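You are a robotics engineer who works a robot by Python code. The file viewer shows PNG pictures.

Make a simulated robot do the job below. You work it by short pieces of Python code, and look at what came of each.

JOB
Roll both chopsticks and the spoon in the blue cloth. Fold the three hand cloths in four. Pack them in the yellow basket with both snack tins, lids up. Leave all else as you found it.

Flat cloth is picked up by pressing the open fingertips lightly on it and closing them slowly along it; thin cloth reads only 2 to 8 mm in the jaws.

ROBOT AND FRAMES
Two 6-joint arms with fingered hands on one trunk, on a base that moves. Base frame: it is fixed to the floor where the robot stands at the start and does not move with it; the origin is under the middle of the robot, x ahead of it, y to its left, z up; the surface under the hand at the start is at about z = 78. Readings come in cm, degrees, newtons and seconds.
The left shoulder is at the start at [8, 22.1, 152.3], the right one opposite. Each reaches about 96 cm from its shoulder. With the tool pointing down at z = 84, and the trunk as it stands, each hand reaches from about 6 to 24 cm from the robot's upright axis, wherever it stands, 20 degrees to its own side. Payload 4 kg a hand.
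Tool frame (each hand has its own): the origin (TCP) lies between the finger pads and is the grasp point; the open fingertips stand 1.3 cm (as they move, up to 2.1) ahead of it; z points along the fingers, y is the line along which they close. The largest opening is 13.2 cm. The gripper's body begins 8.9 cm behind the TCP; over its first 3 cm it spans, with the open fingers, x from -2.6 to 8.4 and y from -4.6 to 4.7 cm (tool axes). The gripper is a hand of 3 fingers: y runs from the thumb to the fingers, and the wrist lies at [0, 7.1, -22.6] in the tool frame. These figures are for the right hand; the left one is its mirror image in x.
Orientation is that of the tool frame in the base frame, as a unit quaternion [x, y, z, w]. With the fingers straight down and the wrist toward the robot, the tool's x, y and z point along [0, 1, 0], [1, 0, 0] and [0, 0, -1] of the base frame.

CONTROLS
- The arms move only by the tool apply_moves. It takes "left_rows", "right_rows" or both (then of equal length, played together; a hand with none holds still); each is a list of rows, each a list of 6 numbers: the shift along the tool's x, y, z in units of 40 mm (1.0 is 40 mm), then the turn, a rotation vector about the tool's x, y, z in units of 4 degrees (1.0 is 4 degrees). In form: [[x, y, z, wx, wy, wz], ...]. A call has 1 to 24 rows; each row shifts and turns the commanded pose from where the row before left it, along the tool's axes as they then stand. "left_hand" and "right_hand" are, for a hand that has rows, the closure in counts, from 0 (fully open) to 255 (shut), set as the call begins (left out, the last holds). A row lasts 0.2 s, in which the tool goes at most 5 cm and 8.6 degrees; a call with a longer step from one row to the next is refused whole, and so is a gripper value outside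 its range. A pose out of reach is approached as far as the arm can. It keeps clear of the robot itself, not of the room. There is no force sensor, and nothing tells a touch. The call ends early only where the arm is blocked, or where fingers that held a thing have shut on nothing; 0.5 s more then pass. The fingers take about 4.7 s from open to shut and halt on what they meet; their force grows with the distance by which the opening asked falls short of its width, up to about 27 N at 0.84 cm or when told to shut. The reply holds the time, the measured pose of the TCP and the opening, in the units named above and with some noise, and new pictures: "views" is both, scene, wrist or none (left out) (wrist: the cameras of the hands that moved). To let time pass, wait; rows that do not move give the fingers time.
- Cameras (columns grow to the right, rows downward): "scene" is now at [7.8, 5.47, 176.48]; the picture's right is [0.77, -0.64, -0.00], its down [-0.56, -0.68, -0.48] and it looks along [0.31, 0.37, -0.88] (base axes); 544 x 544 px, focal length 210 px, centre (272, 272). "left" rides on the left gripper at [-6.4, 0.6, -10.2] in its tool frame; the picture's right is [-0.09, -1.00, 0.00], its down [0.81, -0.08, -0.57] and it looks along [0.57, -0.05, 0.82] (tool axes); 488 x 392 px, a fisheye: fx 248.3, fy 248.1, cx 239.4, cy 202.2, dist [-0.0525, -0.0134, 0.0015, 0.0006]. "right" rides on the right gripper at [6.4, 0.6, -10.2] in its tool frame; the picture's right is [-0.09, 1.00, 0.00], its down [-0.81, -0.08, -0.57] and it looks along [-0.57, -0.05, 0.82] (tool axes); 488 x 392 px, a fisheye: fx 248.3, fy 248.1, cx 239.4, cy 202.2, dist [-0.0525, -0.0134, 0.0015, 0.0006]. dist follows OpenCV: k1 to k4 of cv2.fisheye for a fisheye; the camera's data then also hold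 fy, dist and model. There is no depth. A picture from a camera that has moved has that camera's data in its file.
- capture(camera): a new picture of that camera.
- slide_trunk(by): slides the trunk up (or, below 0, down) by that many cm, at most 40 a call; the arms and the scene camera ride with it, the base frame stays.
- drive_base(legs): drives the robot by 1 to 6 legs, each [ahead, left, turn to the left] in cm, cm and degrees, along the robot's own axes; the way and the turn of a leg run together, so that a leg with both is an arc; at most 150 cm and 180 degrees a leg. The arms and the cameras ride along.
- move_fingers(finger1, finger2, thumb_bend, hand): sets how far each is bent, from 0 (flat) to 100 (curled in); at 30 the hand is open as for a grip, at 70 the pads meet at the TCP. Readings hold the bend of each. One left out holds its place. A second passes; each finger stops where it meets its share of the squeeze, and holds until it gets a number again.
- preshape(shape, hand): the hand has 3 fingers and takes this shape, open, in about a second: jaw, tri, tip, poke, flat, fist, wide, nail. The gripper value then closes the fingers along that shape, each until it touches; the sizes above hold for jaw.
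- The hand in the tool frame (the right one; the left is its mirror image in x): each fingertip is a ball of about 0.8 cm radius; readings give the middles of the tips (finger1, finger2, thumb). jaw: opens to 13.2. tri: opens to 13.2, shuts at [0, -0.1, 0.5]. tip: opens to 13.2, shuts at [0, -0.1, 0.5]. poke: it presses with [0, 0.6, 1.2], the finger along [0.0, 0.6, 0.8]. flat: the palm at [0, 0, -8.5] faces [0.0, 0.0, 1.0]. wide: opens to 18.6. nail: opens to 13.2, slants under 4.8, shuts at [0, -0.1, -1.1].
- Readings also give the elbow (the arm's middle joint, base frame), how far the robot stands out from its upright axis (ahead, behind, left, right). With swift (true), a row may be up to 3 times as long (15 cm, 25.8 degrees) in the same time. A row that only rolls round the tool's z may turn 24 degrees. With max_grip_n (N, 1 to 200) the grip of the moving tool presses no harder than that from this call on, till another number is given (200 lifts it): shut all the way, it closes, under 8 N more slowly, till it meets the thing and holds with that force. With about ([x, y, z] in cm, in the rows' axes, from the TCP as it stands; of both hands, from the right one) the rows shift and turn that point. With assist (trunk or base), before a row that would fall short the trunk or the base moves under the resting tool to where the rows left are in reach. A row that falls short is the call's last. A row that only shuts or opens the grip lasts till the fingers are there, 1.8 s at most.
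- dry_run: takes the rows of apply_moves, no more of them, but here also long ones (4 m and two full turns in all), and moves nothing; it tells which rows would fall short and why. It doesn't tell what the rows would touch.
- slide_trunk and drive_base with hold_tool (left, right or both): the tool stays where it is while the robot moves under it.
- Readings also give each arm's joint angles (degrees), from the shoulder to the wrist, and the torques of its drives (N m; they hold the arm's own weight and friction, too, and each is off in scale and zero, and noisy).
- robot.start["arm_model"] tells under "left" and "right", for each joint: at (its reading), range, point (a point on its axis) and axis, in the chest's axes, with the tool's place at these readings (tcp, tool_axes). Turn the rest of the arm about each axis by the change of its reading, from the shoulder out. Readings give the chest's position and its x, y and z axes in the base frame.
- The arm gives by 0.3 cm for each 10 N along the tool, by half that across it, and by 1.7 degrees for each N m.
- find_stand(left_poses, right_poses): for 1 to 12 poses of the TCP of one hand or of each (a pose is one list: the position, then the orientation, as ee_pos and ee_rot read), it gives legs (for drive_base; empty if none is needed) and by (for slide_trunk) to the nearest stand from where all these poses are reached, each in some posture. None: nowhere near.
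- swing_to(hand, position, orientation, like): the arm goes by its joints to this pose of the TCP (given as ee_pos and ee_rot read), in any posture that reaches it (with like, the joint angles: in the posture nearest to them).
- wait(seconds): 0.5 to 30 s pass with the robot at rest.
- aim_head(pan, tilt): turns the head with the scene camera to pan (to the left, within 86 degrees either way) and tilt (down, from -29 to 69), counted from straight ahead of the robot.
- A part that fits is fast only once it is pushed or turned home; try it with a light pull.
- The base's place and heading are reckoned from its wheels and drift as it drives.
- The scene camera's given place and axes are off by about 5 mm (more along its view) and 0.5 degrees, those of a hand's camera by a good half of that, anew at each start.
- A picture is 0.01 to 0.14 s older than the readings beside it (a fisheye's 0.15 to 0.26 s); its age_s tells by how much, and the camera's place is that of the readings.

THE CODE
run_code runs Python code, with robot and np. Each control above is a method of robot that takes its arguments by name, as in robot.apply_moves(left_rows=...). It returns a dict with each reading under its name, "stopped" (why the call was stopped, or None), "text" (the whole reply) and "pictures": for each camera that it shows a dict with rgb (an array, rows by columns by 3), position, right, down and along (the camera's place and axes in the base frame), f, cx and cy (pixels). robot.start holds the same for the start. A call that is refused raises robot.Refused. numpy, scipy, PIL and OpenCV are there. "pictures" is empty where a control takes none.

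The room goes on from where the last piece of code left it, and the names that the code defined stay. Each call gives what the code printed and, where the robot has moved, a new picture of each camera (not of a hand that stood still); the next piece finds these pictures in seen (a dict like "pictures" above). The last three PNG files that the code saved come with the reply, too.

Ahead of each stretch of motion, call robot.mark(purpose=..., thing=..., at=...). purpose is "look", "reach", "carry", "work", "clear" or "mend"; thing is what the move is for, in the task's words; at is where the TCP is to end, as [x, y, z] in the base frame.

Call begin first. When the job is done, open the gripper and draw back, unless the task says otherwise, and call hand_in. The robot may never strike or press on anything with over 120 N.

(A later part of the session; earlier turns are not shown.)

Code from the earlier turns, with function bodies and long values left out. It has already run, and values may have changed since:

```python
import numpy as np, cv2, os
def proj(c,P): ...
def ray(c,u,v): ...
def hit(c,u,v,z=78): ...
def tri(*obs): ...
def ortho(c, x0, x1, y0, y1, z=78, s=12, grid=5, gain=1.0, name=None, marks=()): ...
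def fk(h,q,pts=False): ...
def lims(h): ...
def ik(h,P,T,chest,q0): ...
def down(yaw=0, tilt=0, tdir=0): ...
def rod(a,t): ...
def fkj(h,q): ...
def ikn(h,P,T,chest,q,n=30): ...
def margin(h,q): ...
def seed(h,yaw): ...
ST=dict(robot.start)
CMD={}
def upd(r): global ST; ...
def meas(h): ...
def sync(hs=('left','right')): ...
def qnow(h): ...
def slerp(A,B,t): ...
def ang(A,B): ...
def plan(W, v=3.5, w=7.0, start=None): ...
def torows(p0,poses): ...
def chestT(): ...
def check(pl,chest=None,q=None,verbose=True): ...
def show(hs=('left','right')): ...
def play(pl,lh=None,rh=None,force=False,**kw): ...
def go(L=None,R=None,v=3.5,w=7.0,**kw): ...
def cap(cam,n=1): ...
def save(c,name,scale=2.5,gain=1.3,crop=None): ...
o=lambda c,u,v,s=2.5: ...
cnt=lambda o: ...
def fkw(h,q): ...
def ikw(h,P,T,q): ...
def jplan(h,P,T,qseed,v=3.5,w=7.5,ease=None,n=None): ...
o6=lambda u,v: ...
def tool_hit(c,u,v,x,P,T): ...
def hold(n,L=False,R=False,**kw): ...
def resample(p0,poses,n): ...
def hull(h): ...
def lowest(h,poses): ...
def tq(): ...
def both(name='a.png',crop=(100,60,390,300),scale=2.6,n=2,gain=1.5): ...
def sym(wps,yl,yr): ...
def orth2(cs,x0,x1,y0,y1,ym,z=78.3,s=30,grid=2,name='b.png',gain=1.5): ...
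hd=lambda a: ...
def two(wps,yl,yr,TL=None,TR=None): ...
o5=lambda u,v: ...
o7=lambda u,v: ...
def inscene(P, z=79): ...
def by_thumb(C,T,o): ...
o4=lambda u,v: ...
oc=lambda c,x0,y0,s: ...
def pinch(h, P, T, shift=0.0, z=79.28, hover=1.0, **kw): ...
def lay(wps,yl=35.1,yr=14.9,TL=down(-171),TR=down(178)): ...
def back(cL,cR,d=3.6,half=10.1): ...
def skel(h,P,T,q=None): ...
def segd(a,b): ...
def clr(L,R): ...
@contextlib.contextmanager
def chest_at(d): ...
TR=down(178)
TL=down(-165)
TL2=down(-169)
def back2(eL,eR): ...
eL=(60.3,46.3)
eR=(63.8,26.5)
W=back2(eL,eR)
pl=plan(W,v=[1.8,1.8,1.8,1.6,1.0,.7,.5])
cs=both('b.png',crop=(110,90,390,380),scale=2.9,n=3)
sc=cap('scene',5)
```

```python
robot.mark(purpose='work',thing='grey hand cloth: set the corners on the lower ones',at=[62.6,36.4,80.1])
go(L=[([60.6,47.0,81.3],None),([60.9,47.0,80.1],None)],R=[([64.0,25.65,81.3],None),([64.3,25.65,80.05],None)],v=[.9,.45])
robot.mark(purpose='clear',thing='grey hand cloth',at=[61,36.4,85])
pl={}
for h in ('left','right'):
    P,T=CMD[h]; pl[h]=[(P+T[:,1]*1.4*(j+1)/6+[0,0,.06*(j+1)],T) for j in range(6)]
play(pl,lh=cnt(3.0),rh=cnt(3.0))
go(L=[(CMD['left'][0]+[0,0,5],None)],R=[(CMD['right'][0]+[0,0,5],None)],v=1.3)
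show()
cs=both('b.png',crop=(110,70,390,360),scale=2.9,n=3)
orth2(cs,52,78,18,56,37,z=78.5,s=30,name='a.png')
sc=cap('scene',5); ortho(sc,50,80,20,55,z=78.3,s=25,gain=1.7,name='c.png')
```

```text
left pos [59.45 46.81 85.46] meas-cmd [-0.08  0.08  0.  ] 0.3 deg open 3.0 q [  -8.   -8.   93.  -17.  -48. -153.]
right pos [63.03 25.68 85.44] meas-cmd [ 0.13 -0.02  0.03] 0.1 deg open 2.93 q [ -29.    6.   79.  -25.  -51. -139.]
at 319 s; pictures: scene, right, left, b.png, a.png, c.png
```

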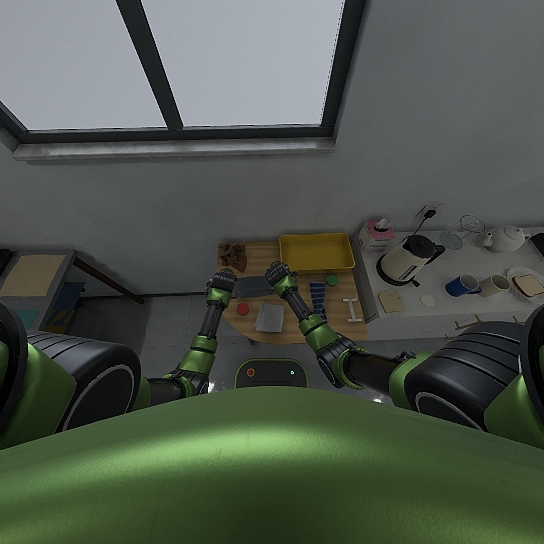

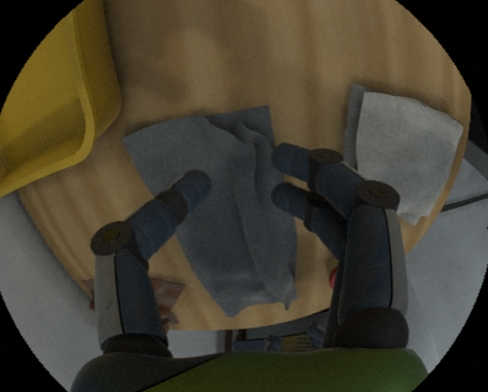

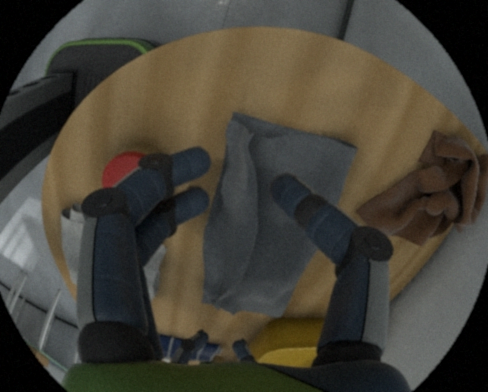

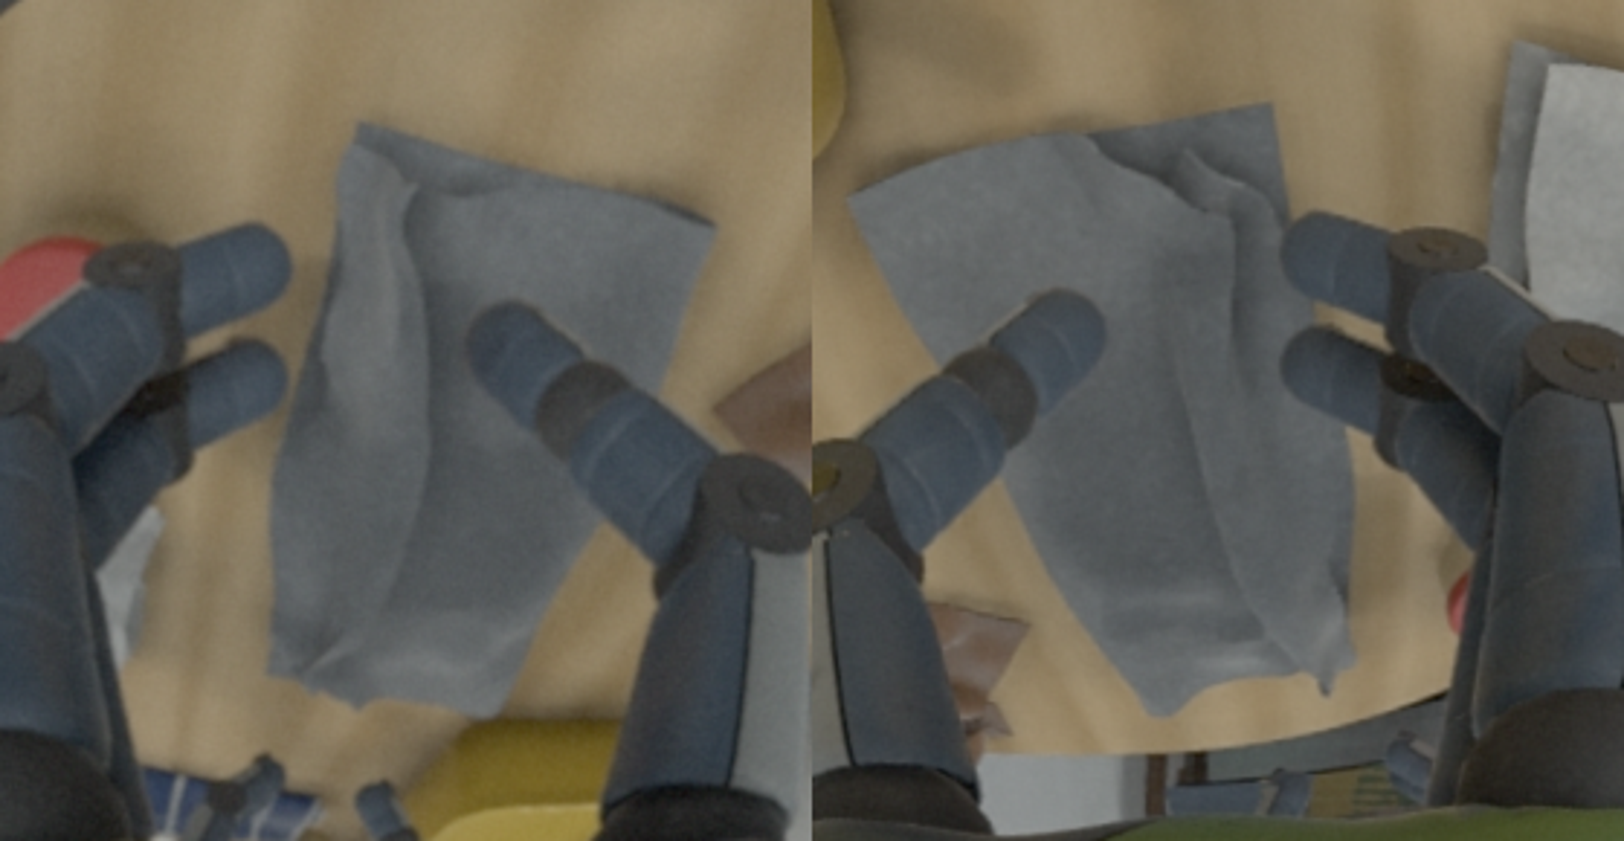

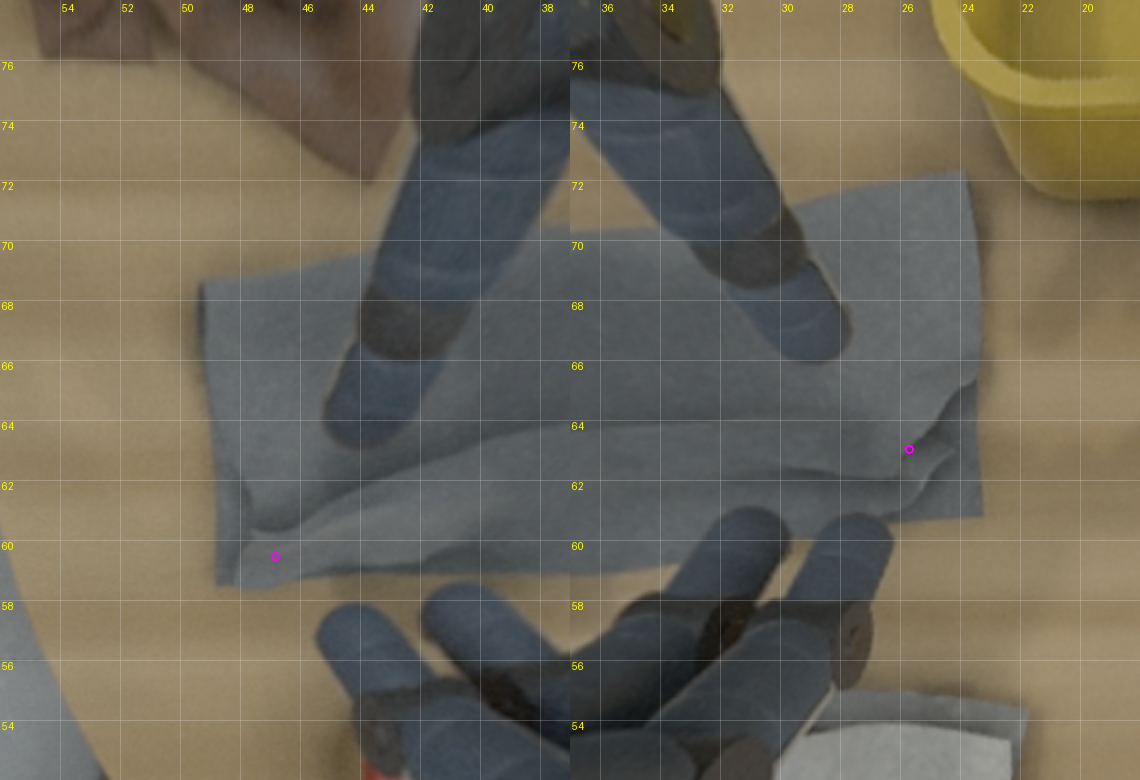

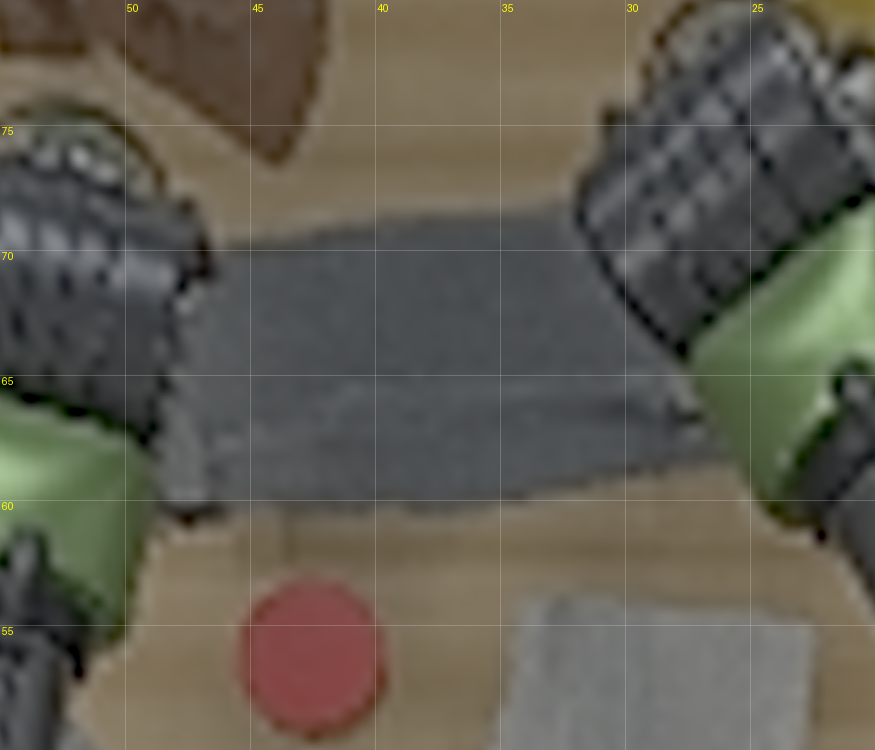

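```python
for dz in (-9,-12):
  with chest_at(np.array([0,0,dz])):
    print('--',dz)
    Lp=([64,60,92],down(-140))
    for P,T in [([64.6,36.3,79.33],down(97)),([64,34,92.5],down(110)),([58,16.3,93],down(180)),([56,16.3,89.3],down(180)),([51.5,16.3,85.3],down(180,24,180)),([46.5,16.3,81.6],down(180,42,180)),([44.5,16.3,80.4],down(180,46,180))]:
        clr(Lp,(P,T))
sc=cap('scene',5); ortho(sc,36,75,-5,45,z=78.3,s=20,gain=1.5,grid=2,name='c.png')
```

```text
-- -9
qL [   8.    3.  108.  -21.  -76. -149.] m 23.0 e0.0 qR [-40.  39.  31. -33. -95. -52.] m 20.0 e0.0 [(np.float64(15.2), 'body', 'body'), (np.float64(15.2), 'body', 'wrist'), (np.float64(15.3), 'body', 'fore')]
qL [   8.    3.  108.  -21.  -76. -149.] m 23.0 e0.0 qR [ -40.   27.   76.  -41. -112.  -83.] m 3.0 e0.0 [(np.float64(15.1), 'body', 'body'), (np.float64(15.1), 'body', 'fore'), (np.float64(15.1), 'body', 'wrist')]
qL [   8.    3.  108.  -21.  -76. -149.] m 23.0 e0.0 qR [ -18.   -6.  119.  -12.  -75. -163.] m 9.0 e0.0 [(np.float64(38.0), 'fore', 'body'), (np.float64(38.2), 'fore', 'fore'), (np.float64(38.2), 'fore', 'wrist')]
qL [   8.    3.  108.  -21.  -76. -149.] m 23.0 e0.0 qR [ -20.  -10.  117.  -13.  -69. -160.] m 12.0 e0.0 [(np.float64(37.6), 'fore', 'body'), (np.float64(37.6), 'fore', 'fore'), (np.float64(37.6), 'fore', 'wrist')]
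qL [   8.    3.  108.  -21.  -76. -149.] m 23.0 e0.0 qR [ -33.  -29.  116.  -50.  -39. -121.] m 31.0 e0.0 [(np.float64(36.4), 'fore', 'body'), (np.float64(36.4), 'fore', 'fore'), (np.float64(36.4), 'fore', 'wrist')]
qL [   8.    3.  108.  -21.  -76. -149.] m 23.0 e0.0 qR [-58. -34. 102. -95. -57. -69.] m 32.0 e0.0 [(np.float64(39.6), 'fore', 'body'), (np.float64(39.9), 'fore', 'fore'), (np.float64(39.9), 'fore', 'wrist')]
qL [   8.    3.  108.  -21.  -76. -149.] m 23.0 e0.0 qR [-70. -34.  97. -96. -70. -63.] m 32.0 e0.0 [(np.float64(41.0), 'fore', 'body'), (np.float64(41.3), 'fore', 'fing'), (np.float64(41.6), 'fore', 'fore')]
-- -12
qL [   8.    4.  111.  -20.  -81. -151.] m 21.0 e0.0 qR [ -40.   36.   44.  -33. -102.  -57.] m 13.0 e0.0 [(np.float64(15.2), 'body', 'body'), (np.float64(15.2), 'body', 'wrist'), (np.float64(15.3), 'body', 'fore')]
qL [   8.    4.  111.  -20.  -81. -151.] m 21.0 e0.0 qR [ -40.   27.   79.  -42. -115.  -86.] m -0.0 e0.0 [(np.float64(15.1), 'body', 'body'), (np.float64(15.1), 'body', 'fore'), (np.float64(15.1), 'body', 'wrist')]
qL [   8.    4.  111.  -20.  -81. -151.] m 21.0 e0.0 qR [ -18.   -4.  123.  -12.  -80. -164.] m 8.0 e0.0 [(np.float64(38.1), 'fore', 'body'), (np.float64(38.3), 'fore', 'fore'), (np.float64(38.3), 'fore', 'wrist')]
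qL [   8.    4.  111.  -20.  -81. -151.] m 21.0 e0.0 qR [ -20.   -9.  121.  -13.  -74. -161.] m 11.0 e0.0 [(np.float64(37.7), 'fore', 'body'), (np.float64(37.7), 'fore', 'fore'), (np.float64(37.7), 'fore', 'wrist')]
qL [   8.    4.  111.  -20.  -81. -151.] m 21.0 e0.0 qR [ -33.  -29.  121.  -46.  -42. -127.] m 26.0 e0.0 [(np.float64(36.4), 'fore', 'body'), (np.float64(36.4), 'fore', 'fore'), (np.float64(36.4), 'fore', 'wrist')]
qL [   8.    4.  111.  -20.  -81. -151.] m 21.0 e0.0 qR [-58. -36. 108. -92. -57. -74.] m 30.0 e0.0 [(np.float64(39.2), 'fore', 'body'), (np.float64(39.7), 'fore', 'fore'), (np.float64(39.7), 'fore', 'wrist')]
qL [   8.    4.  111.  -20.  -81. -151.] m 21.0 e0.0 qR [-70. -36. 103. -94. -70. -67.] m 30.0 e0.0 [(np.float64(40.4), 'fore', 'body'), (np.float64(40.5), 'fore', 'fing'), (np.float64(41.4), 'fore', 'fore')]
at 319 s; pictures: c.png
```

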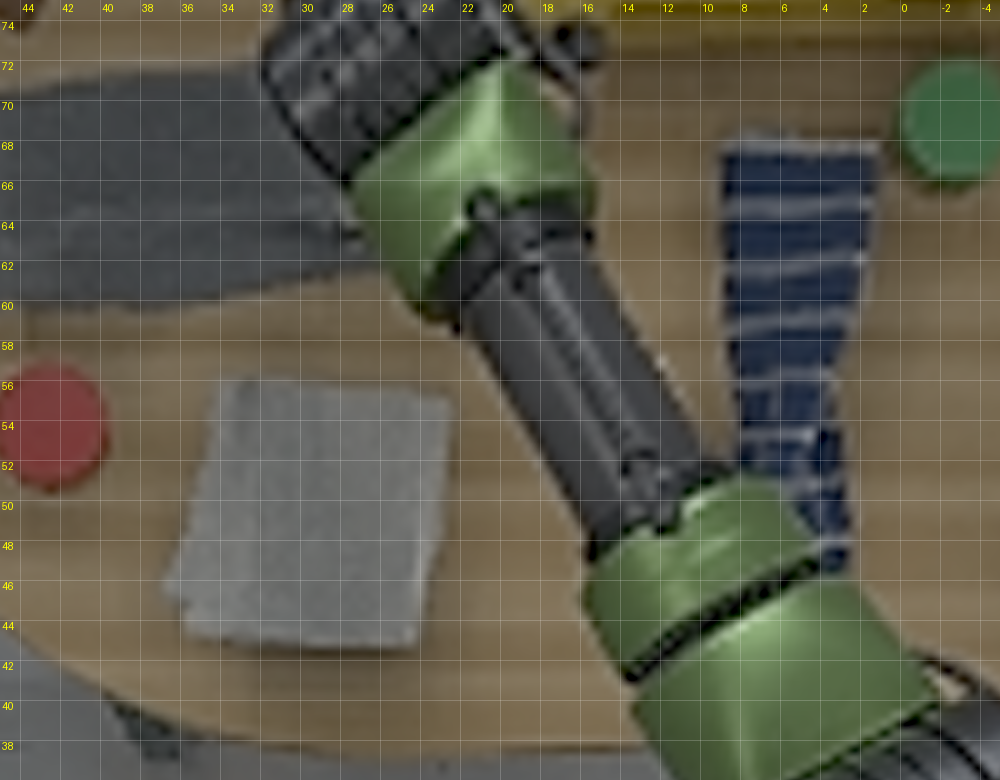

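```python
robot.mark(purpose='reach',thing='grey hand cloth: its centre line, for the second fold',at=[64.8,36.5,83])
T=down(96)
W={'left':[([62,56,95],down(-152)),([65,61,100],down(-138))],'right':[([64,30,90],down(140)),([64.7,36.5,92],T)]}
pl=plan(W,v=3.2,w=8); check(pl)
for i in range(0,len(pl['left']),2): clr(pl['left'][i],pl['right'][i])
play(pl,rh=cnt(3.6),lh=cnt(2.7))
r=upd(robot.slide_trunk(by=-9)); print(r['stopped'],r['chest position'])
for h in CMD: CMD[h]=(CMD[h][0]+[0,0,-9],CMD[h][1])
show()
cs={h:cap(h,3) for h in ('left','right')}
ortho(cs['right'],54,76,20,54,z=78.5,s=30,grid=2,gain=1.4,name='a.png',marks=[meas('right')[0]])
ortho(cs['left'],56,94,20,62,z=78.4,s=24,grid=2,gain=1.4,name='b.png')
```

```text
check left 11 rows; margins [ 98.  59.  43. 143.  40.  18.] err 0.00 max dq 3 end q [   9.    5.  104.  -21.  -75. -147.]
 check right 11 rows; margins [ 67.  74.  42. 124.  12.  43.] err 0.00 max dq 10 end q [ -40.   36.   44.  -33. -103.  -57.]
qL [  -6.   -7.   95.  -16.  -51. -154.] m 18.0 e0.0 qR [ -31.    8.   77.  -30.  -56. -129.] m 43.0 e0.0 [(np.float64(19.3), 'body', 'body'), (np.float64(19.3), 'body', 'fore'), (np.float64(19.3), 'body', 'wrist')]
qL [  -1.   -5.  100.  -16.  -58. -154.] m 18.0 e0.0 qR [ -34.   12.   75.  -36.  -68. -113.] m 47.0 e0.0 [(np.float64(18.9), 'body', 'body'), (np.float64(18.9), 'body', 'fore'), (np.float64(18.9), 'body', 'wrist')]
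qL [   4.   -3.  104.  -17.  -65. -154.] m 18.0 e0.0 qR [ -36.   16.   72.  -39.  -80. -100.] m 35.0 e0.0 [(np.float64(18.9), 'body', 'body'), (np.float64(18.9), 'body', 'fore'), (np.float64(18.9), 'body', 'wrist')]
qL [   6.   -1.  104.  -18.  -68. -152.] m 20.0 e0.0 qR [-38.  22.  64. -40. -89. -86.] m 26.0 e0.0 [(np.float64(17.0), 'body', 'body'), (np.float64(17.0), 'body', 'fore'), (np.float64(17.0), 'body', 'wrist')]
qL [   7.    2.  104.  -20.  -71. -149.] m 23.0 e0.0 qR [-40.  29.  55. -38. -97. -72.] m 18.0 e0.0 [(np.float64(15.6), 'body', 'body'), (np.float64(15.6), 'body', 'fore'), (np.float64(15.6), 'body', 'wrist')]
qL [   9.    5.  104.  -21.  -75. -147.] m 25.0 e0.0 qR [ -40.   36.   44.  -33. -103.  -57.] m 12.0 e0.0 [(np.float64(14.7), 'body', 'body'), (np.float64(14.7), 'body', 'fore'), (np.float64(14.7), 'body', 'wrist')]
None [12.19, 28.44, 143.31]
left pos [64.92 61.1  91.02] meas-cmd [-0.08  0.1   0.02] 0.3 deg open 2.64 q [   9.    4.  105.  -21.  -75. -147.]
right pos [64.82 36.55 83.05] meas-cmd [0.12 0.05 0.05] 0.4 deg open 3.5 q [ -41.   35.   46.  -34. -104.  -57.]
at 324 s; pictures: scene, right, left, a.png, b.png
```

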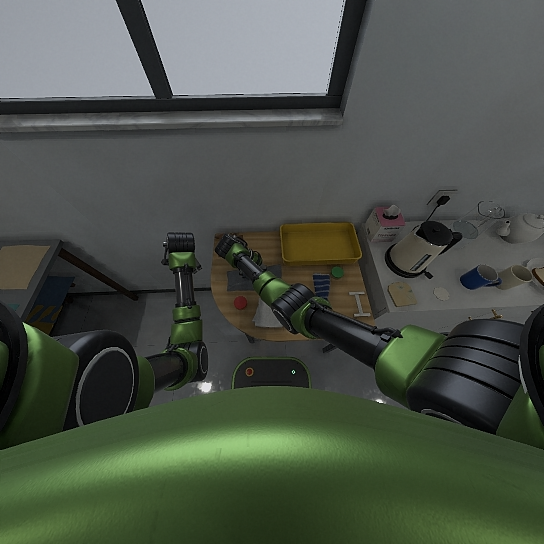

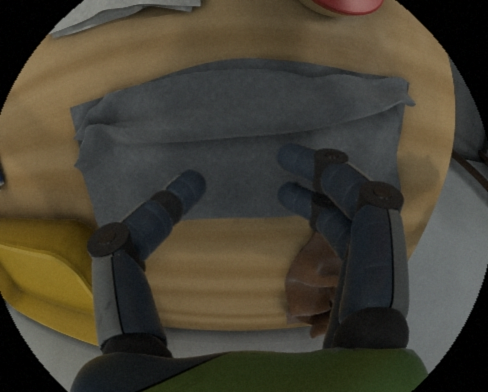

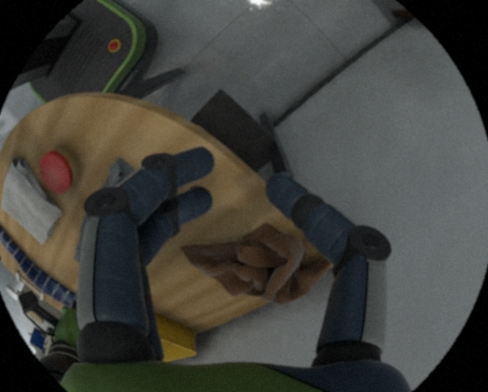

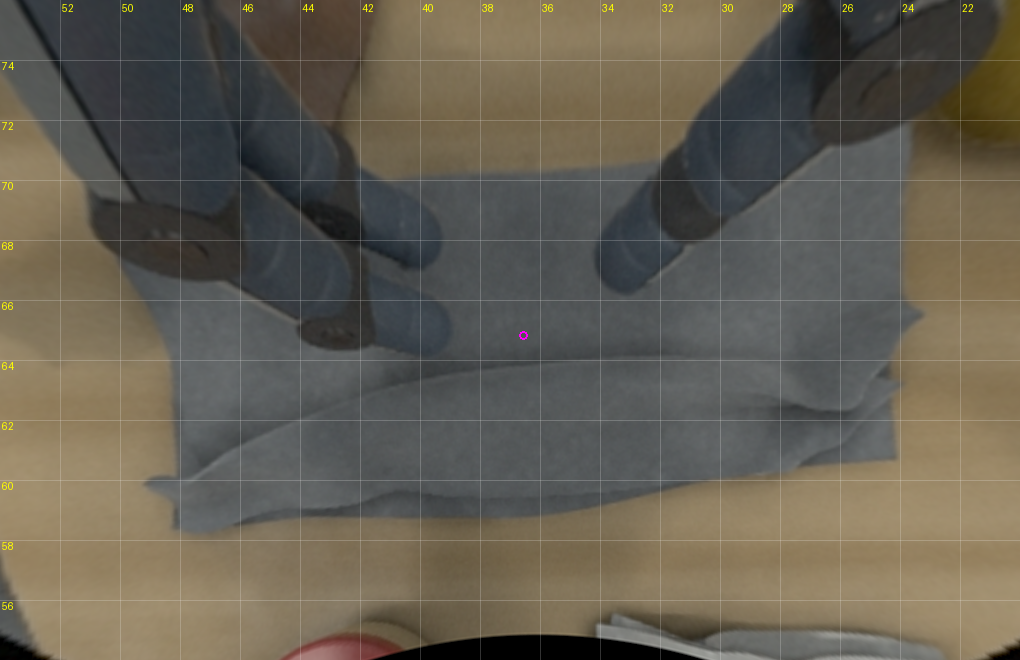

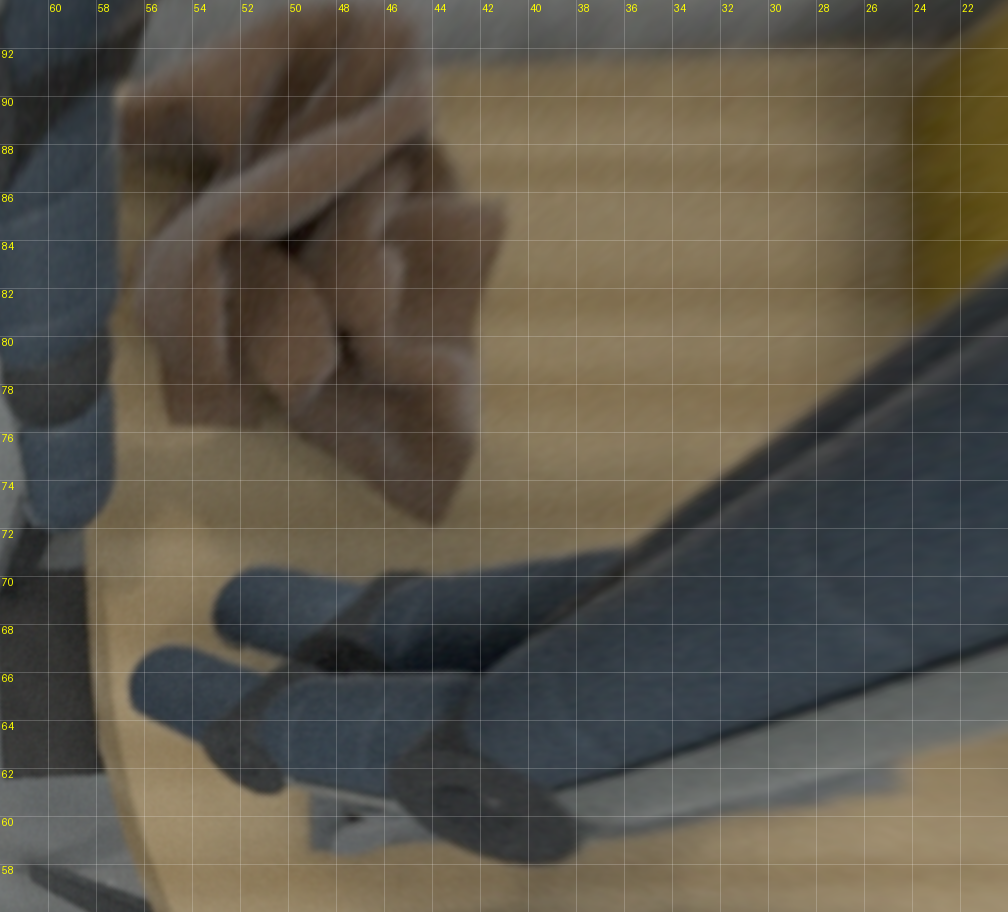

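```python
robot.mark(purpose='reach',thing='grey hand cloth: pinch its centre line',at=[65,36.5,79.33])
pinch('right',[65.0,36.45],T,shift=0,z=79.33,hover=1.4)
robot.mark(purpose='work',thing='grey hand cloth: second fold, lift by the centre line',at=[65,36,84])
go(R=[(CMD['right'][0]+[0,0,4.5],T)],v=1.0)
print(ST['right_fingertips'],ST['right_opening'])
c=cap('right',4); save(c,'a.png',scale=2.6,gain=1.5,crop=(40,20,450,350))
c=cap('left',4); save(c,'b.png',scale=4,gain=1.5,crop=(20,120,220,380))
```

```text
right pos [65.3  36.58 79.56] meas-cmd [0.3  0.13 0.23] 0.4 deg open 0.0 q [-40.  40.  31. -33. -95. -52.]
[[1.21, 0.79, 0.45], [-1.18, 0.69, 0.55], [0.01, -0.77, 0.36]]
[[1.13, 0.61, 0.42], [-1.18, 0.69, 0.55], [-0.02, -0.6, 0.3]] 0.0
at 330 s; pictures: scene, right, a.png, b.png
```

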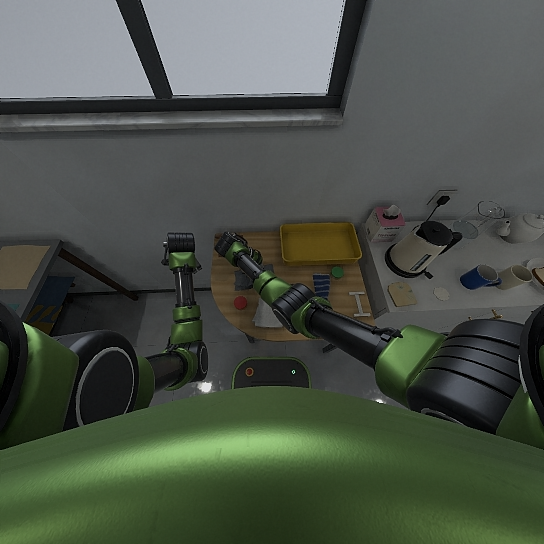

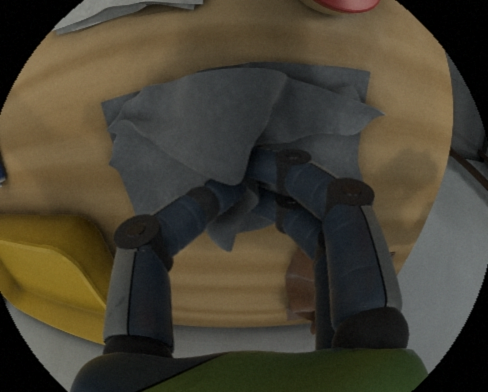

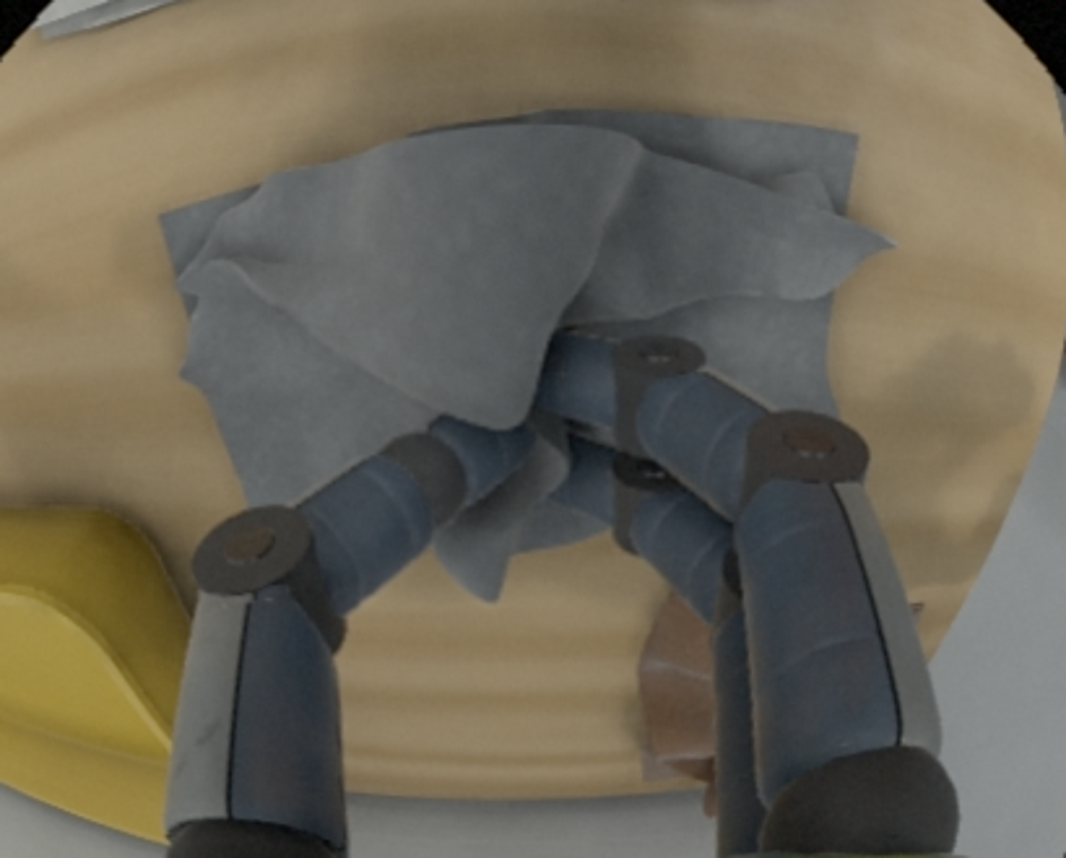

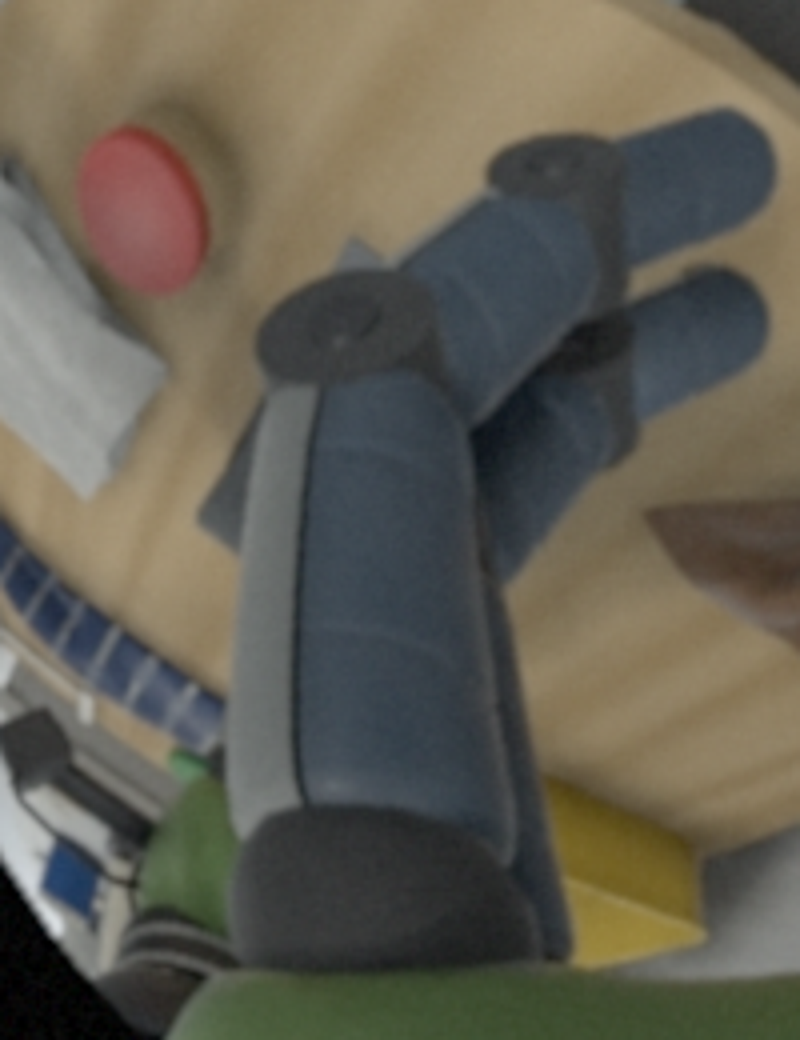

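```python
c=cap('right',2); print(hit(c,370,71,78.1).round(1),hit(c,102,102,78.1).round(1))
robot.mark(purpose='work',thing='grey hand cloth: second fold, halves hang together',at=[64.5,33,93])
pl=plan({'right':[([65,36.2,88.5],down(99)),([64.6,35.3,92.3],down(112)),([64,33,93.5],down(130))]},v=[1.4,1.4,1.4],w=6); check(pl); play(pl)
print(ST['right_fingertips'],ST['right_opening'])
c=cap('right',4); save(c,'a.png',scale=2.6,gain=1.5,crop=(40,20,450,350))
c=cap('left',4); save(c,'b.png',scale=4,gain=1.5,crop=(20,120,220,380))
sc=cap('scene',5); save(sc,'c.png',scale=10,gain=1.6,crop=(205,230,305,330))
```

```text
[58.8 45.3 78.1] [61.3 26.4 78.1]
 check right 10 rows; margins [ 67.  88.  48. 123.   4.  70.] err 0.00 max dq 6 end q [ -39.   22.   85.  -41. -102. -102.]
[[1.13, 0.61, 0.42], [-1.17, 0.58, 0.47], [-0.02, -0.6, 0.3]] 0.0
at 333 s; pictures: scene, right, a.png, b.png, c.png
```

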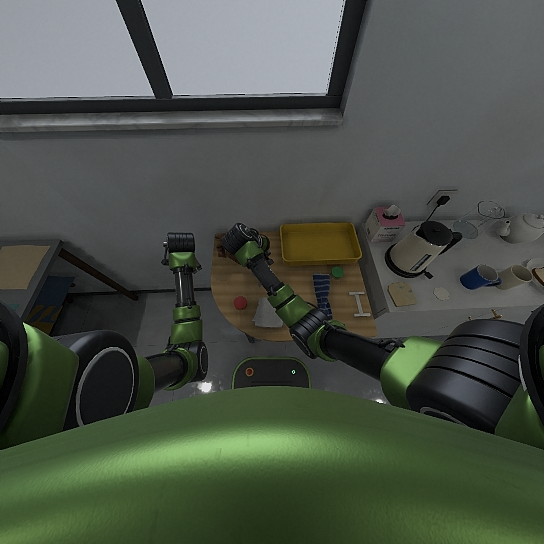

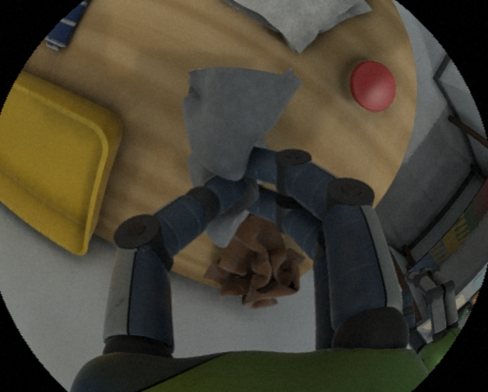

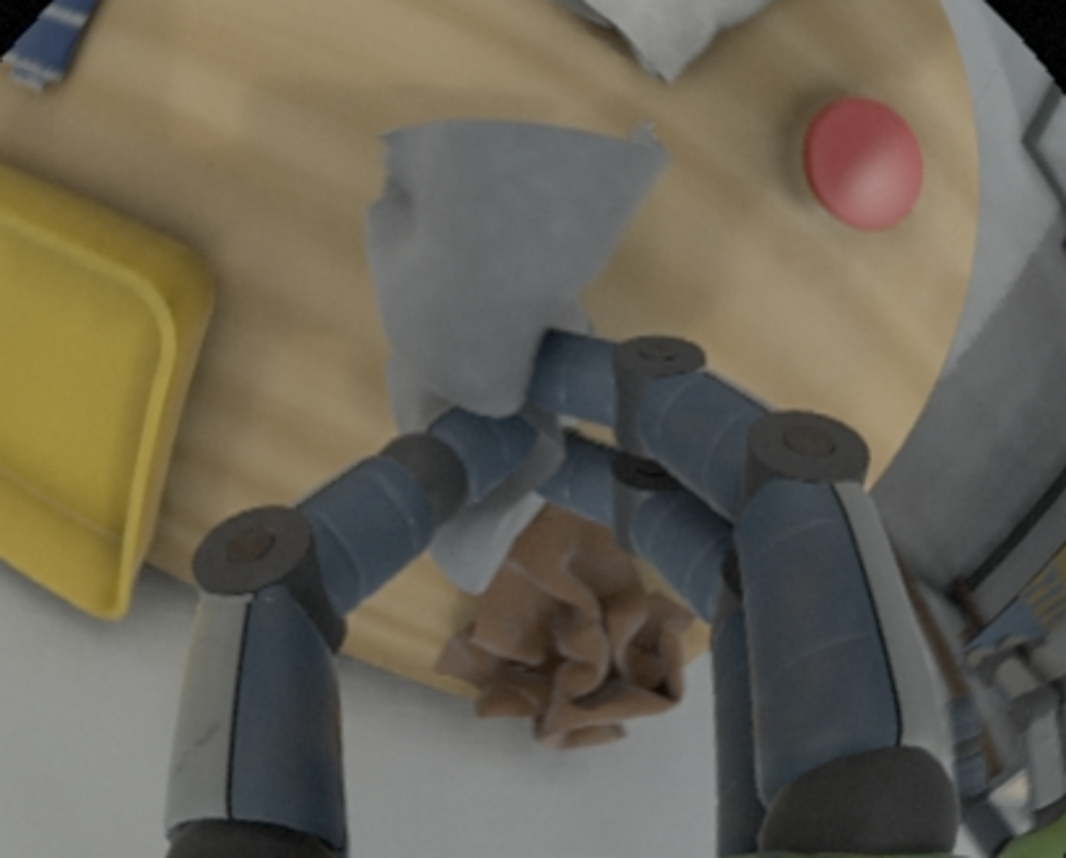

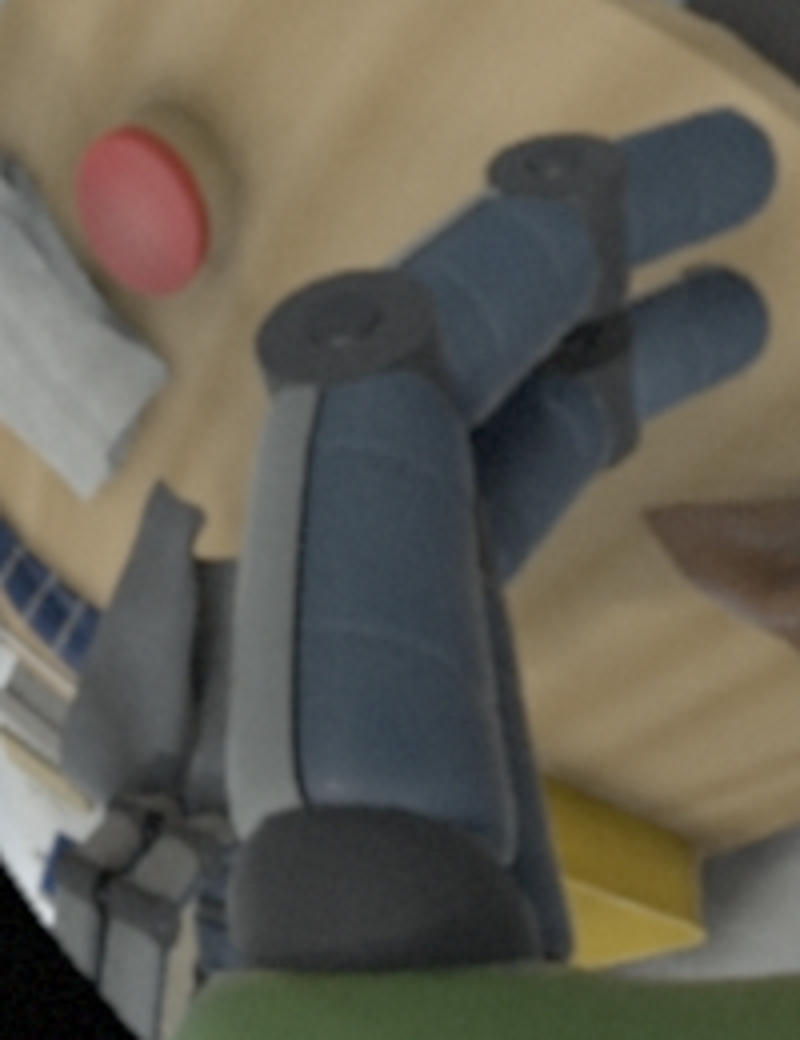

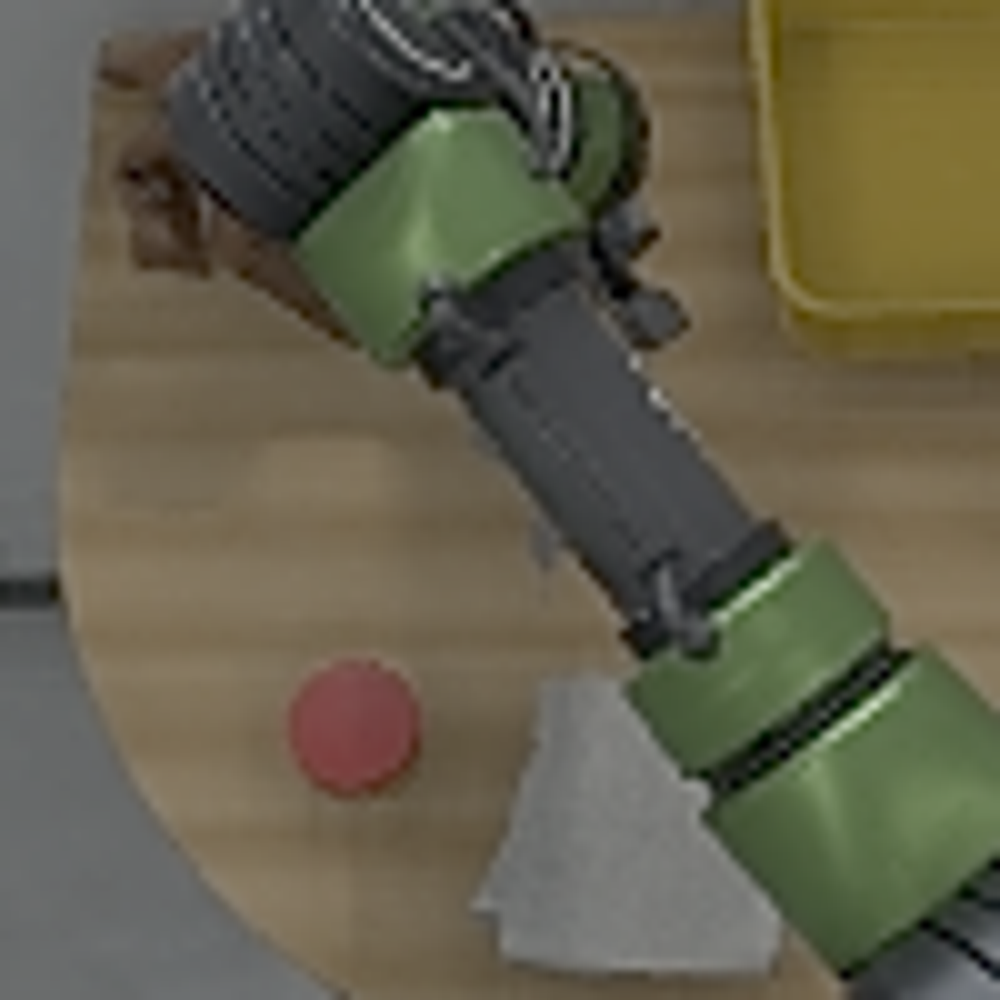

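```python
cr=cap('right',4); cl=cap('left',4)
R=oc(cr,40,20,2.6); L=oc(cl,20,120,4); S=oc(sc,205,230,10)
P,Tm=meas('right')
for nm,o in (('a',(R(667,155),L(160,482))),('a2',(R(650,128),L(160,482))),('b',(R(667,155),L(205,520))),('s',(R(650,128),S(548,565)))):
    X,e=tri(*o); print(nm,X.round(1),(Tm.T@(X-P)).round(1),e)
for z in (81,83,85): print(z,[(Tm.T@(hit(*R(*p),z)-P)).round(1) for p in ((667,155),(385,135),(370,215),(400,420))])
```

```text
a [57.8 34.4 82.9] [ 3.9  5.1 10.7] [array([ 0.5, -0.6]), array([0.4, 0.3])]
a2 [57.6 33.5 82.4] [ 4.7  4.6 11.2] [array([-0.8,  0.8]), array([-0.5, -0.4])]
b [58.9 34.4 83. ] [ 3.1  4.4 10.6] [array([-7. ,  8.6]), array([-5.5, -4. ])]
s [57.8 33.1 86.3] [4.7 4.2 7.3] [array([3.7, 4.4]), array([0.9, 0.3])]
81 [array([ 3.6,  5.5, 12.6]), array([ 5.2, -4.3, 12.6]), array([ 2.3, -5.2, 12.6]), array([-6.4, -5.6, 12.6])]
83 [array([ 3.9,  5.1, 10.6]), array([ 5.3, -3.8, 10.6]), array([ 2.7, -4.7, 10.6]), array([-5.2, -5. , 10.6])]
85 [array([4.1, 4.6, 8.6]), array([ 5.4, -3.4,  8.6]), array([ 3. , -4.2,  8.6]), array([-4.1, -4.5,  8.6])]
at 333 s; pictures: none, as the robot has not moved
```

```python
robot.mark(purpose='work',thing='grey hand cloth: lay it down folded in four',at=[46.5,15.6,80.4])
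Y=15.6
wp=[([65,22,93.5],down(168,12,175)),([65.5,Y,92],down(180,32,180)),([64,Y,90],down(180,40,180)),([58,Y,87.5],down(180,42,180)),([52,Y,84],down(180,44,180)),([48,Y,81.4],down(180,46,180)),([46.5,Y,80.4],down(180,46,180))]
pl=plan({'right':wp},v=[2.5,2,1.3,1.4,1.4,1.2,.7],w=6.5); check(pl)
for i in range(0,len(pl['right']),24):
    pass
rows=torows(CMD['right'],[ (np.array(p,float),t) for p,t in wp])
print(robot.dry_run(right_rows=rows)['text'])
```

```text
check right 30 rows; margins [48. 32. 35. 60. 17. 28.] err 0.00 max dq 17 end q [ -59.  -34.   96. -101.  -61.  -61.]
every row is in reach
right fingertips at the last pose, as now bent (base frame): [[46.5, 14.4, 79.7], [46.5, 16.8, 79.7], [47.2, 15.6, 80.7]]
at 333 s; pictures: scene
```

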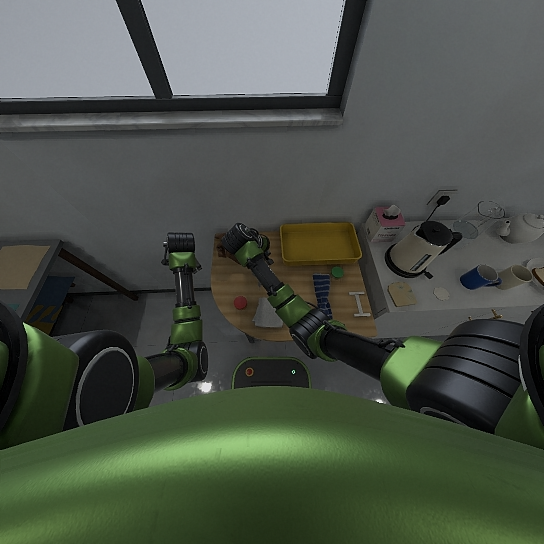

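```python
play(pl); show(['right']); print(ST['right_fingertips'])
c=cap('right',4); save(c,'a.png',scale=2.6,gain=1.5,crop=(40,20,450,350))
sc=cap('scene',5); ortho(sc,36,75,-5,45,z=78.3,s=20,gain=1.5,grid=2,name='c.png')
```

```text
right pos [46.52 15.63 80.42] meas-cmd [0.02 0.03 0.02] 0.2 deg open 0.0 q [ -60.  -34.   96. -101.  -62.  -61.]
[[1.13, 0.61, 0.42], [-1.17, 0.58, 0.47], [-0.02, -0.6, 0.3]]
at 341 s; pictures: scene, right, a.png, c.png
```

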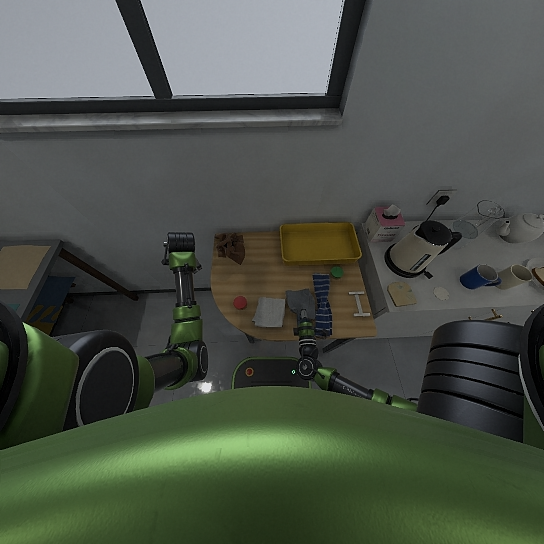

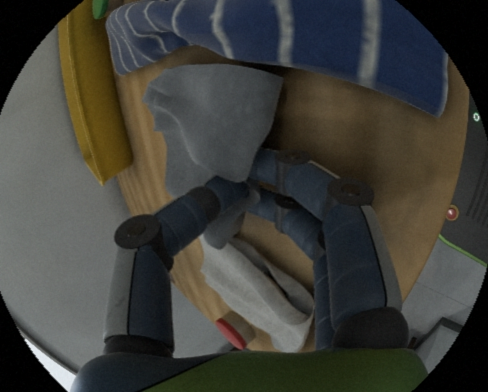

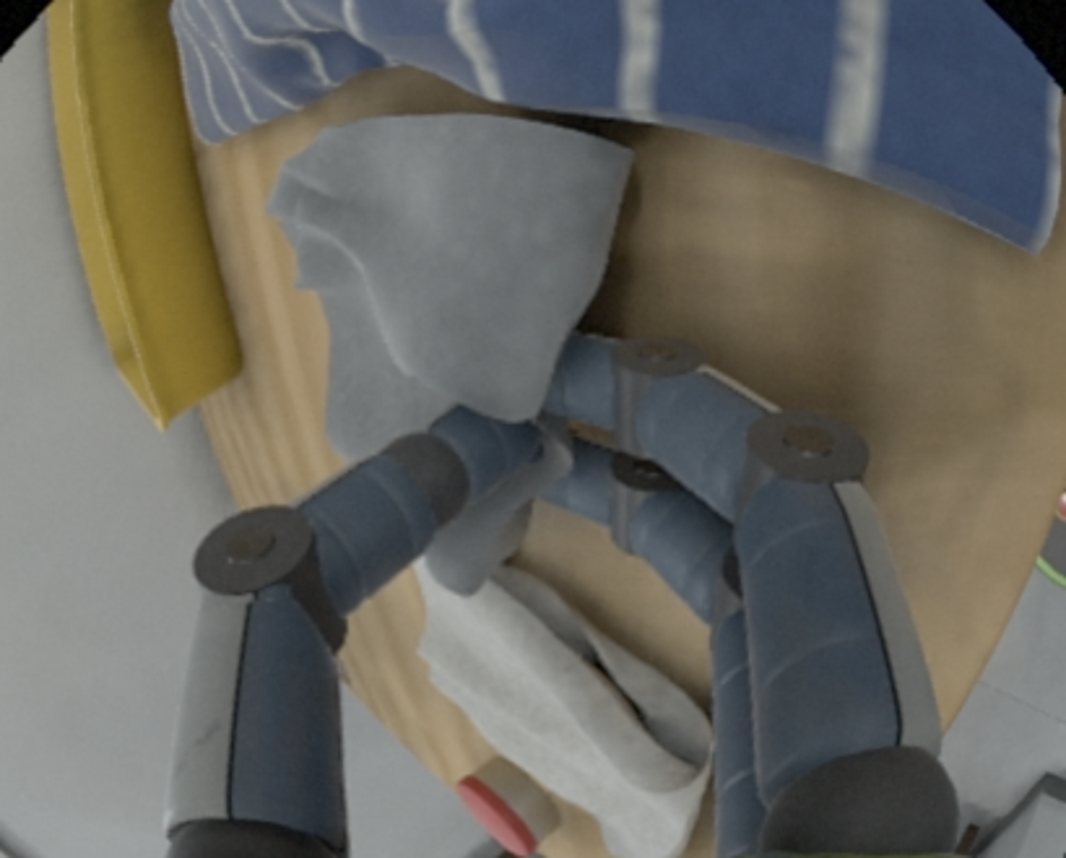

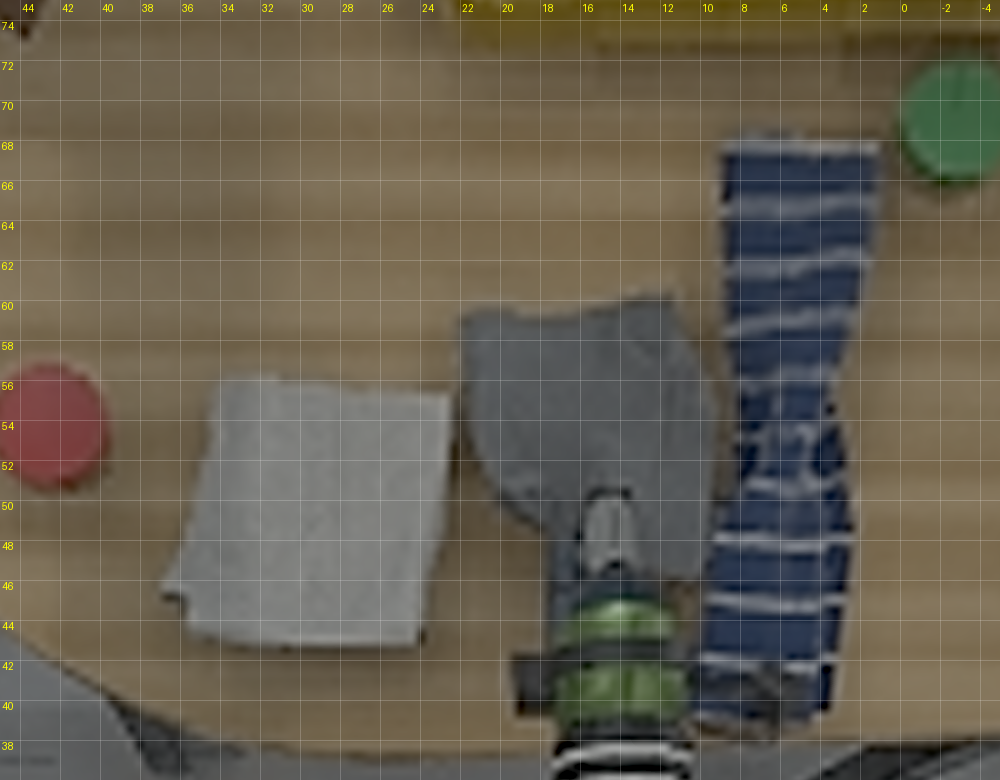

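```python
robot.mark(purpose='clear',thing='grey hand cloth',at=[44,15.6,87])
P,T=CMD['right']
play({'right':[(P-T[:,1]*0.8*(j+1)/5,T) for j in range(5)]},rh=cnt(2.4))
P,T=CMD['right']
W={'right':[(P+[-2.2,0,0.7],T),(P+[-3.5,0,3.5],down(180,38,180)),([50,17,90],down(180,12,180))],
   'left':[([66,59,90.5],down(-138)),([68,56,89.5],down(-138)),([73,48,86],down(-140))]}
pl=plan(W,v=[1.1,1.6,2.5],w=6.5); check(pl); play(pl); show()
c=cap('right',4); save(c,'a.png',scale=2.6,gain=1.5,crop=(40,0,450,330))
cl=cap('left',4); ortho(cl,62,94,32,62,z=78.2,s=30,gain=1.6,grid=2,name='b.png')
sc=cap('scene',5); ortho(sc,36,75,-5,45,z=78.3,s=20,gain=1.5,grid=2,name='c.png')
```

```text
check right 11 rows; margins [40. 27. 21. 64. 48. 28.] err 0.00 max dq 16 end q [ -31.  -25.  126.  -28.  -57. -144.]
 check left 11 rows; margins [ 99.  71.  44. 134.  40.  26.] err 0.01 max dq 4 end q [  -8.   16.   81.  -30.  -70. -128.]
left pos [72.94 48.06 86.  ] meas-cmd [-0.06  0.06  0.  ] 0.3 deg open 2.64 q [  -8.   15.   82.  -31.  -71. -128.]
right pos [50.03 17.04 90.08] meas-cmd [0.03 0.04 0.08] 0.2 deg open 2.4 q [ -31.  -26.  127.  -29.  -57. -143.]
at 345 s; pictures: scene, right, left, a.png, b.png, c.png
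```

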